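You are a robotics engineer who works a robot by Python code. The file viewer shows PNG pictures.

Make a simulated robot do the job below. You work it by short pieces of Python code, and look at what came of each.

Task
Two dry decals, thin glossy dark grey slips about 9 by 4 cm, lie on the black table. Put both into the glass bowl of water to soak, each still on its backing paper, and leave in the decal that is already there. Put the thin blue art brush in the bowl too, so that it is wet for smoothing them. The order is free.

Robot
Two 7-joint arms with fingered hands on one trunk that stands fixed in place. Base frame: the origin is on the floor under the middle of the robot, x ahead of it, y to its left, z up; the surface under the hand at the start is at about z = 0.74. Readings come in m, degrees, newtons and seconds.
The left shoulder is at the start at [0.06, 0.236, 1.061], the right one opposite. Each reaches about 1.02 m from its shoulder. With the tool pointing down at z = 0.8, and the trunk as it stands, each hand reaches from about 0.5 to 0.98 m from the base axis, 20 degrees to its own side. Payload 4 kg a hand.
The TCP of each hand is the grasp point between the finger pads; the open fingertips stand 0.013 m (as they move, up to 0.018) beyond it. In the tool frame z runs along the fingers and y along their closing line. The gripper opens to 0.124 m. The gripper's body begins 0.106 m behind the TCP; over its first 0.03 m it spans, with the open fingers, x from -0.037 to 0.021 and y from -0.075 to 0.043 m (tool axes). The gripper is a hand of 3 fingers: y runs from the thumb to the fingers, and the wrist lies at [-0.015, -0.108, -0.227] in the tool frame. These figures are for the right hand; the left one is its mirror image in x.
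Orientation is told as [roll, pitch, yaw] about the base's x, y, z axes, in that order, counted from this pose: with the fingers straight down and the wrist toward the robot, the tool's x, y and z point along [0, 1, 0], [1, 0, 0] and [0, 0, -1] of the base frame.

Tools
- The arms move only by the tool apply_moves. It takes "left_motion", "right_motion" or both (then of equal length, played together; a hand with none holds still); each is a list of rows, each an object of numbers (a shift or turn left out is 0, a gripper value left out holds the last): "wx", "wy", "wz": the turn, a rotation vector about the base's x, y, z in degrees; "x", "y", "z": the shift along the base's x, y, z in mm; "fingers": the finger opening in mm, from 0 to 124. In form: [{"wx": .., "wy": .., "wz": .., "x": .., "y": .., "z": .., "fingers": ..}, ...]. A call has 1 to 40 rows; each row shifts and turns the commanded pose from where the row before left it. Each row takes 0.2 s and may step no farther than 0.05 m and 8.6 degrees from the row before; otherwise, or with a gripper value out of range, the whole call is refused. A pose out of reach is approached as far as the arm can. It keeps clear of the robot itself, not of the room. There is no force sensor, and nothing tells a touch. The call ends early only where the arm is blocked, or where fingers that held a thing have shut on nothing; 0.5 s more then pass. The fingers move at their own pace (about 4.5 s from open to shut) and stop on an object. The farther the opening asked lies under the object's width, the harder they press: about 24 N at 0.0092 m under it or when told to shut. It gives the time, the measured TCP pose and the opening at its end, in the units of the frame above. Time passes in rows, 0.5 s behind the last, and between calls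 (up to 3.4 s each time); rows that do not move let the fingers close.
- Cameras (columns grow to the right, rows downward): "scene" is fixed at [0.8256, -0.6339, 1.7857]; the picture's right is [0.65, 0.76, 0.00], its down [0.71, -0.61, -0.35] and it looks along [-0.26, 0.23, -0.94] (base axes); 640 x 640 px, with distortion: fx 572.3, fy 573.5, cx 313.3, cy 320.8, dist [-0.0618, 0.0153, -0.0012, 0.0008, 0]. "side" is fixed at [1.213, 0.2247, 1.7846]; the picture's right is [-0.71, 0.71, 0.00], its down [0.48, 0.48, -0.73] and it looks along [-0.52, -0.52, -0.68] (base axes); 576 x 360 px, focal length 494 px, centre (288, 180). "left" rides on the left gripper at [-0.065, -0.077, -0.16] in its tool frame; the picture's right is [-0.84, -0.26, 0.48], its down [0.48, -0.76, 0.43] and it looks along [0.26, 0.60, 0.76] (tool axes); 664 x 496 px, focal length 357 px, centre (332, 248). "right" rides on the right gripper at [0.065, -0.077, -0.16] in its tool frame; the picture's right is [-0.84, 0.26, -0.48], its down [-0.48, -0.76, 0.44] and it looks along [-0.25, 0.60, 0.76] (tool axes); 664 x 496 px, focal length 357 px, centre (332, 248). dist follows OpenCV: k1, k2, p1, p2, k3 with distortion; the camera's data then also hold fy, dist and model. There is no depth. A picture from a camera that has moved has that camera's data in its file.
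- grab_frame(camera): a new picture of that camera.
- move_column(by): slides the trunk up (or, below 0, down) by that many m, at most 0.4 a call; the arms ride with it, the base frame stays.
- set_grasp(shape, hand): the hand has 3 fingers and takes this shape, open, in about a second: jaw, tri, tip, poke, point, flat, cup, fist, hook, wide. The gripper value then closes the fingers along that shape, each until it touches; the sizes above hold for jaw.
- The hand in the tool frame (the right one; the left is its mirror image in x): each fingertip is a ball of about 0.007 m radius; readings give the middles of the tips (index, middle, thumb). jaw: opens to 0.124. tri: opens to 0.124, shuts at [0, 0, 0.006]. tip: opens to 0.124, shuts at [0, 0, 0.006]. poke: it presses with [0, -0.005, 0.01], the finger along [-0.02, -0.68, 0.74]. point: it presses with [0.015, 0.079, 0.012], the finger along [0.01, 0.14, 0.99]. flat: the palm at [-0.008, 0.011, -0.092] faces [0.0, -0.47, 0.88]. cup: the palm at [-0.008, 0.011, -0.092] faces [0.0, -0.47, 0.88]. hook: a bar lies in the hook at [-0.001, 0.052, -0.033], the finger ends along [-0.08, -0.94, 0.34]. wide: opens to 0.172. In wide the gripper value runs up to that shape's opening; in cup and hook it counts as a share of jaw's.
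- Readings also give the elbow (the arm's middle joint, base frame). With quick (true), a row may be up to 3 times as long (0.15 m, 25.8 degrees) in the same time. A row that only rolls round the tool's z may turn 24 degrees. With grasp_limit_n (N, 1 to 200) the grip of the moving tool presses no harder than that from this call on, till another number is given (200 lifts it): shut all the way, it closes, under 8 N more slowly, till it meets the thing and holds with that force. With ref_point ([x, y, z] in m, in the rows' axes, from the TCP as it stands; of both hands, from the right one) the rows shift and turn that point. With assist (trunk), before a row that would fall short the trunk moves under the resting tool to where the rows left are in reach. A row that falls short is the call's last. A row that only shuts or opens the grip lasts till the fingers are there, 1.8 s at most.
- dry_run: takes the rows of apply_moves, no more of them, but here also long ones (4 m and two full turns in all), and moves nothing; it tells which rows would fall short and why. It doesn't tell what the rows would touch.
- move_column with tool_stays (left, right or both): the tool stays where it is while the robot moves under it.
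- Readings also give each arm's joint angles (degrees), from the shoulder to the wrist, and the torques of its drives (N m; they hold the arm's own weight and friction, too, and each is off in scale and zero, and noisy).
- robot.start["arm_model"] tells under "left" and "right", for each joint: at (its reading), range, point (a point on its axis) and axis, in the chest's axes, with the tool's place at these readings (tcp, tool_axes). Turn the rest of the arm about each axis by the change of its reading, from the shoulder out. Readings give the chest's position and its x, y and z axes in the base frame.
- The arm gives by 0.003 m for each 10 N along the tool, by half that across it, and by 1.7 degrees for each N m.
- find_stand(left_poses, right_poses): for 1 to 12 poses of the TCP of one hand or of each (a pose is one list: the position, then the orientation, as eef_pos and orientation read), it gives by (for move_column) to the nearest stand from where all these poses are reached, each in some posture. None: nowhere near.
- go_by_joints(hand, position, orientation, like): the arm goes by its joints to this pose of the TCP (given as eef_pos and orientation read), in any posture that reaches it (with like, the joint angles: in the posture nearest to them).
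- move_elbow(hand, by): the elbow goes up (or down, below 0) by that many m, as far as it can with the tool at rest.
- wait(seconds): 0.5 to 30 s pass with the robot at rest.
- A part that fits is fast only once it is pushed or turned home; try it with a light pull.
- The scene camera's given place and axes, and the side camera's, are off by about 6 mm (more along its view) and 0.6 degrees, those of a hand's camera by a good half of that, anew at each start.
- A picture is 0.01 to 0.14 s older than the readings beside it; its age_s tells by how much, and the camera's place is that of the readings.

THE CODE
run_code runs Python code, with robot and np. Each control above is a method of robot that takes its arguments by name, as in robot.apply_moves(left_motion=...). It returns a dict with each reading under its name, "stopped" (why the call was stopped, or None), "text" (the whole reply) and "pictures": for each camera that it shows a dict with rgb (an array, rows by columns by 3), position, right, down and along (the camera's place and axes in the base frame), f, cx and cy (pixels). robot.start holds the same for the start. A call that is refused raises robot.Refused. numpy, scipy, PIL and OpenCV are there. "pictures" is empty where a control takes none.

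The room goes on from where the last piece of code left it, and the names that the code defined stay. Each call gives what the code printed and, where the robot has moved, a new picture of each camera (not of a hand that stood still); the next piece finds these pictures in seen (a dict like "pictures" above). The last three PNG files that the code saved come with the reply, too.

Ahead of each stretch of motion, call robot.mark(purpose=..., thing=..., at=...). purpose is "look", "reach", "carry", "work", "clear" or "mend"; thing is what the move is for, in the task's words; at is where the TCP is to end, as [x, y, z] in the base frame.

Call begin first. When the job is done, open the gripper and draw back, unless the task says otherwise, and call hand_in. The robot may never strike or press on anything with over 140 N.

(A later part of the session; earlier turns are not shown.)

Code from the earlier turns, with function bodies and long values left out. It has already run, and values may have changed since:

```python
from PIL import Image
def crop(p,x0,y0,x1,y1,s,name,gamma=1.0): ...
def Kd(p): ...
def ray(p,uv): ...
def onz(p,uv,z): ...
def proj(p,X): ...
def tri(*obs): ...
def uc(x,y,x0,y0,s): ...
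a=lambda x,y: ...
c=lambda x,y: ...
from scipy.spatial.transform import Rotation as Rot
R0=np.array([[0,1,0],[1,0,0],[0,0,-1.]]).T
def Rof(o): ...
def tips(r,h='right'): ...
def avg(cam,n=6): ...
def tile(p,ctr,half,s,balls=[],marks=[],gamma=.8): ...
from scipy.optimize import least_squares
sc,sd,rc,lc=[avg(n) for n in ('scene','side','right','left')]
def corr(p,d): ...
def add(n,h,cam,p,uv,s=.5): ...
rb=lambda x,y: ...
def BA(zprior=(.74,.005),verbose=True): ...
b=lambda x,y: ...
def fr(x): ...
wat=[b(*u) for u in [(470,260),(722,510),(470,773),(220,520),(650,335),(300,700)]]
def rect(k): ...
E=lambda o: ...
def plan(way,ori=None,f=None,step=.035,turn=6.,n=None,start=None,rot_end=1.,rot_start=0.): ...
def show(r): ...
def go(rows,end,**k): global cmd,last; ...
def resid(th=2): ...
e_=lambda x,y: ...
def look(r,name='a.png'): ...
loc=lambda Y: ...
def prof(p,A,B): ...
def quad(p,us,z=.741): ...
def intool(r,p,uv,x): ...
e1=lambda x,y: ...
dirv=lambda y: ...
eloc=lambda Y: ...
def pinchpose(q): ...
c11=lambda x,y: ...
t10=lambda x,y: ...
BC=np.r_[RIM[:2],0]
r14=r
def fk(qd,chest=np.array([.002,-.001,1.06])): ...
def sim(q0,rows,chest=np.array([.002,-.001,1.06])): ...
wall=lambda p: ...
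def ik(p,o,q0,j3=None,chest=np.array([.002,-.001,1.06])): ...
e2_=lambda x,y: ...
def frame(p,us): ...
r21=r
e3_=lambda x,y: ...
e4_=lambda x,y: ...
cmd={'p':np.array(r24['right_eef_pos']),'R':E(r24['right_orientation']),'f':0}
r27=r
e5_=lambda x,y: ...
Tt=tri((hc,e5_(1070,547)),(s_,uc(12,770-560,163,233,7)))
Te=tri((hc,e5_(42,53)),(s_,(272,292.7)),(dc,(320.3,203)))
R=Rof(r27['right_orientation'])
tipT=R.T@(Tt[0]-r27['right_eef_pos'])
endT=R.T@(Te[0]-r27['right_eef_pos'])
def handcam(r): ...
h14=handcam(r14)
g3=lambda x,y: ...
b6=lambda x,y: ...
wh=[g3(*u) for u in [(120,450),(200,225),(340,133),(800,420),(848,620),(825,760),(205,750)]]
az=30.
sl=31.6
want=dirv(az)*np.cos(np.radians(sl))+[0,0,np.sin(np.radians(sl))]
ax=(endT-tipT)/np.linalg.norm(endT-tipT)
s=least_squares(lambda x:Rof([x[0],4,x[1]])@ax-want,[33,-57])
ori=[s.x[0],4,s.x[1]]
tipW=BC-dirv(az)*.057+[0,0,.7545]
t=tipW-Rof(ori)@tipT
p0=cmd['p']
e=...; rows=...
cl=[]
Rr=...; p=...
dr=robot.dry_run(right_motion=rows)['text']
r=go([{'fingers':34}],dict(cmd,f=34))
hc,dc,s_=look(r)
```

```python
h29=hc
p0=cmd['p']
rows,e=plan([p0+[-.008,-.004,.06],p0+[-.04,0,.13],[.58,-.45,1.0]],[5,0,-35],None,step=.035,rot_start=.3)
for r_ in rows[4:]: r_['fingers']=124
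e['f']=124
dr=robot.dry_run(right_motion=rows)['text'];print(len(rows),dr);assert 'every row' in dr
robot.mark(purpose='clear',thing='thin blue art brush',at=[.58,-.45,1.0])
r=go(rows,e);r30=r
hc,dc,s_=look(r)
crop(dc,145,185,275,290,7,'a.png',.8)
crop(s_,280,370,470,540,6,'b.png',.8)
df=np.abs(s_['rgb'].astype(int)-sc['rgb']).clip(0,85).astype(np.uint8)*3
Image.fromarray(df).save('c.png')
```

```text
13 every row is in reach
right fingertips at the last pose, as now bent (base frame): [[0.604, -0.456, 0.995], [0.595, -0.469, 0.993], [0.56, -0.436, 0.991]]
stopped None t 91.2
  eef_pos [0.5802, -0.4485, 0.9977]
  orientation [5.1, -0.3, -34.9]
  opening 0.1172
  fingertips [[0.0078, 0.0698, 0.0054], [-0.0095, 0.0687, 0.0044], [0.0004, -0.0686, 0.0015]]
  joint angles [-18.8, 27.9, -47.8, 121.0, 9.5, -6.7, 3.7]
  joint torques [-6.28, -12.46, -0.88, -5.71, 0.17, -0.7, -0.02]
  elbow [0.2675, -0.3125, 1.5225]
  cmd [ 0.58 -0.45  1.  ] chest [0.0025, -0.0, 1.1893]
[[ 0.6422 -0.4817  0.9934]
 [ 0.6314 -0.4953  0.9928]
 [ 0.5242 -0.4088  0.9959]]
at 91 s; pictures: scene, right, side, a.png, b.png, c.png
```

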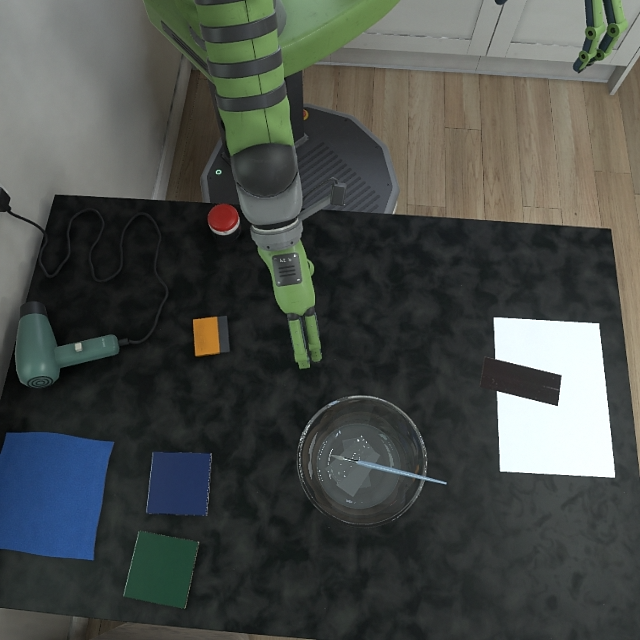

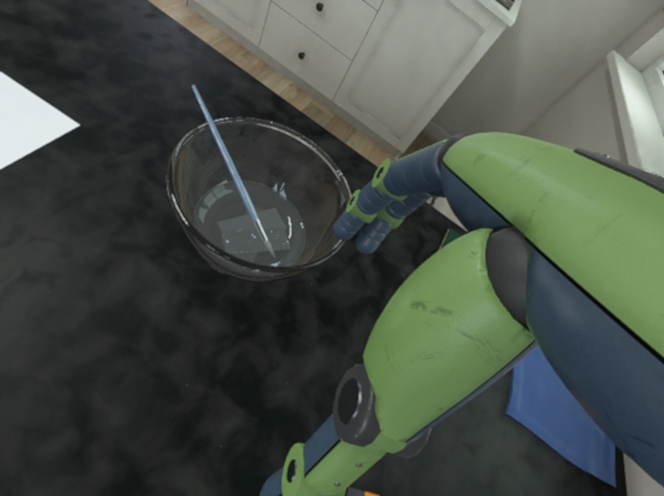

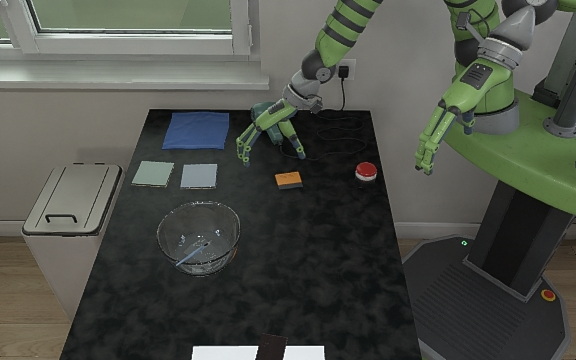

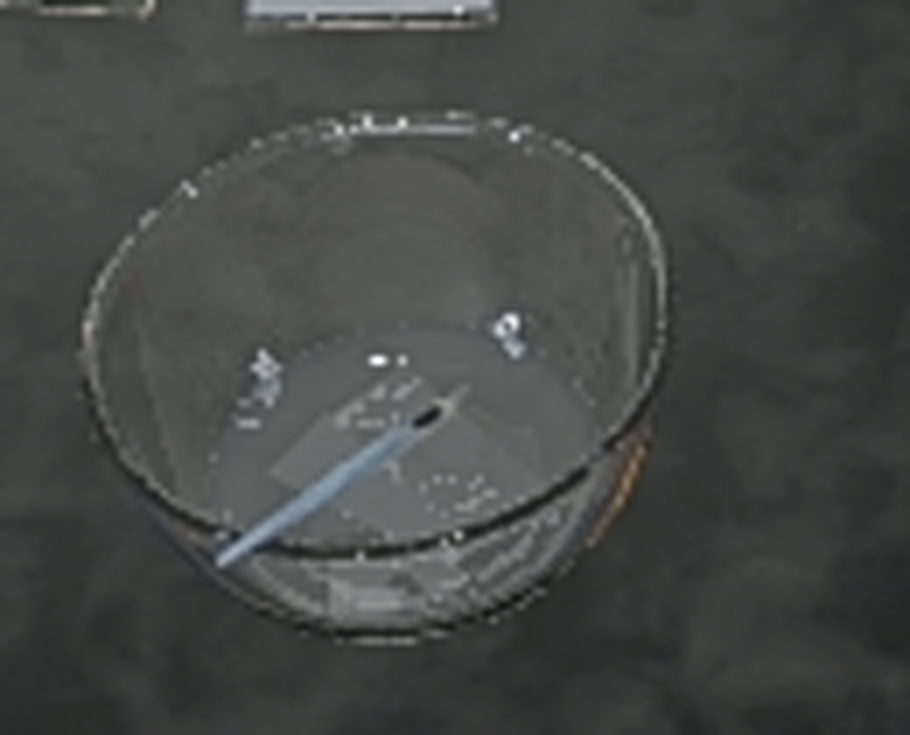

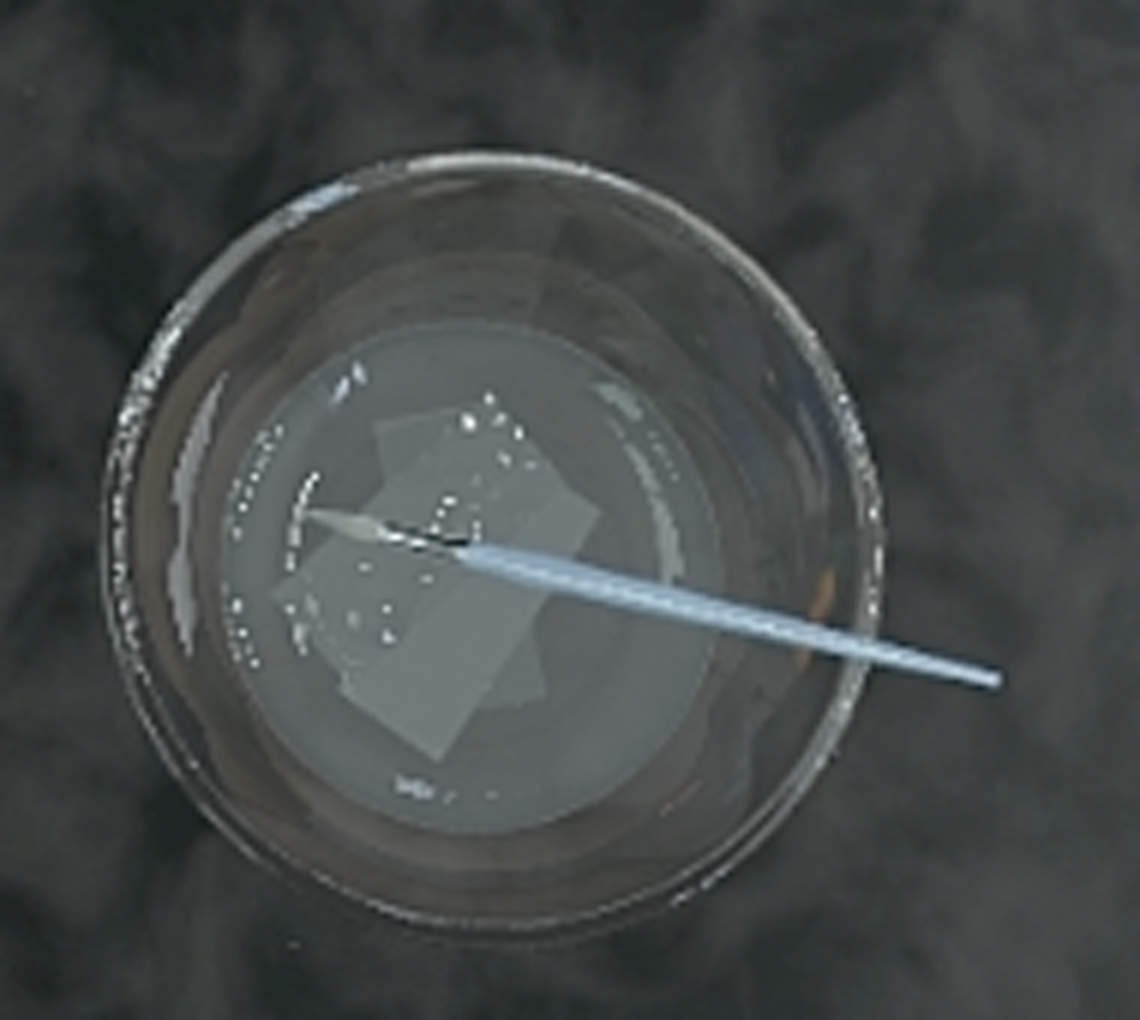

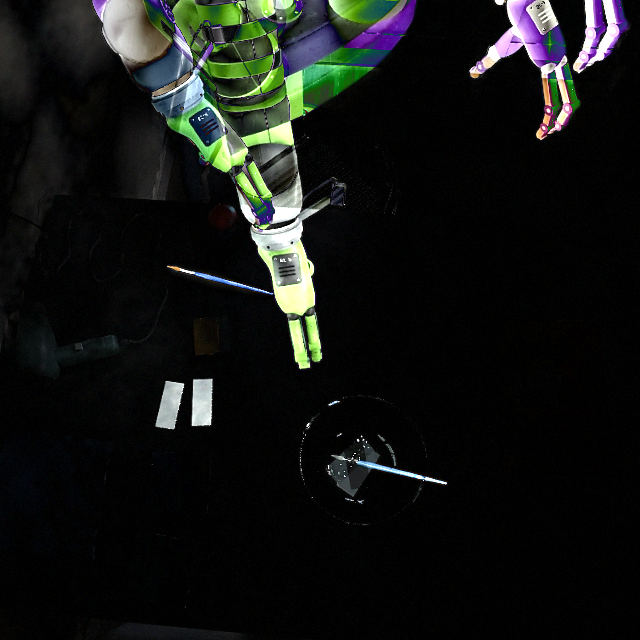

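```python
h21=handcam(r21)
for n,ob in {'B far':[(h21,g3(688,668)),(s_,b6(272,597))],'B near':[(h21,g3(286,415)),(s_,b6(489,393)),(h29,(353,467))],
 'tip':[(h29,(443,396)),(s_,b6(306,514)),(hc,(274,257))],'end':[(h29,(30,200)),(s_,b6(1001,681)),(hc,(193,85))]}.items(): print(n,tri(*ob))
crop(hc,150,70,370,290,5,'a.png',.8)
```

```text
B far (array([ 0.8078, -0.4641,  0.9453]), [0.1149, 0.1149])
B near (array([ 0.7443, -0.4091,  1.0241]), [0.1571, 0.1044, 0.0567])
tip (array([ 0.7424, -0.5326,  0.753 ]), [0.002, 0.0012, 0.0026])
end (array([ 0.9025, -0.4381,  0.8774]), [0.0004, 0.0006, 0.0002])
at 91 s; pictures: a.png
```

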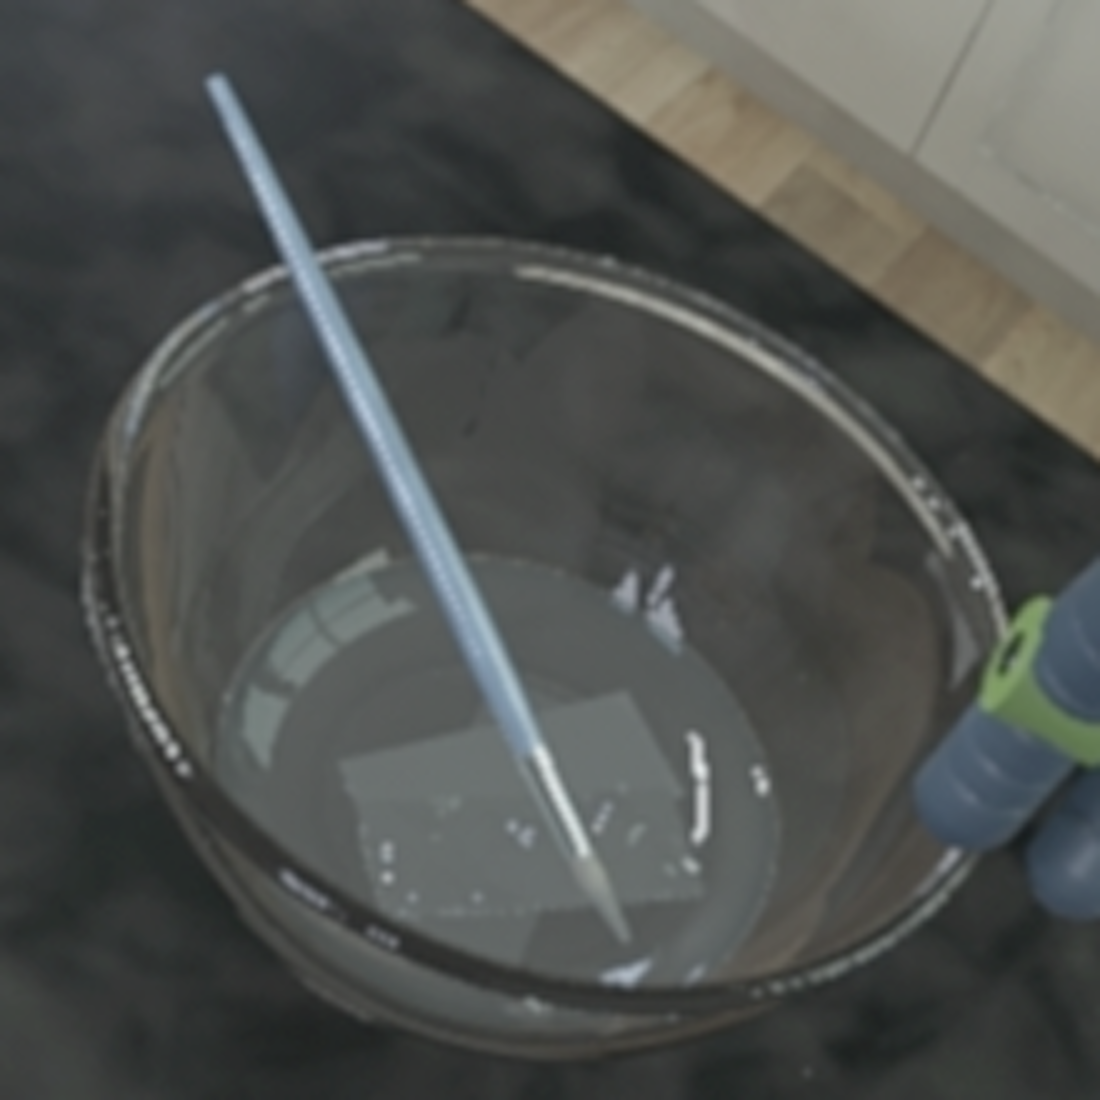

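```python
def handcam(r):
    M=Rof(r['right_orientation'])@Rof(r30['right_orientation']).T;p=dict(hc)
    p['position']=r['right_eef_pos']+M@(hc['position']-r30['right_eef_pos'])
    for k in ('right','down','along'): p[k]=M@hc[k]
    return p
h21=handcam(r21);f5=lambda x,y:uc(x,y,150,70,5)
for n,ob in {'B far':[(h21,g3(688,668)),(s_,b6(272,597)),(hc,f5(706,895))],'B near':[(h21,g3(286,415)),(s_,b6(489,393)),(h29,(353,467))],
 'A far':[(s_,b6(440,761)),(hc,f5(627,691))],'tip':[(h29,(443,396)),(s_,b6(306,514)),(hc,f5(628,942))]}.items(): print(n,tri(*ob))
```

```text
B far (array([ 0.7539, -0.5579,  0.7543]), [0.0015, 0.0006, 0.001])
B near (array([ 0.7516, -0.4701,  0.7599]), [0.0004, 0.0009, 0.0006])
A far (array([ 0.822 , -0.5508,  0.753 ]), [0.0002, 0.0002])
tip (array([ 0.742 , -0.5333,  0.752 ]), [0.0015, 0.0007, 0.0013])
at 91 s; pictures: none, as the robot has not moved
```

Request:
hand_in()

```text
Handed in.
```

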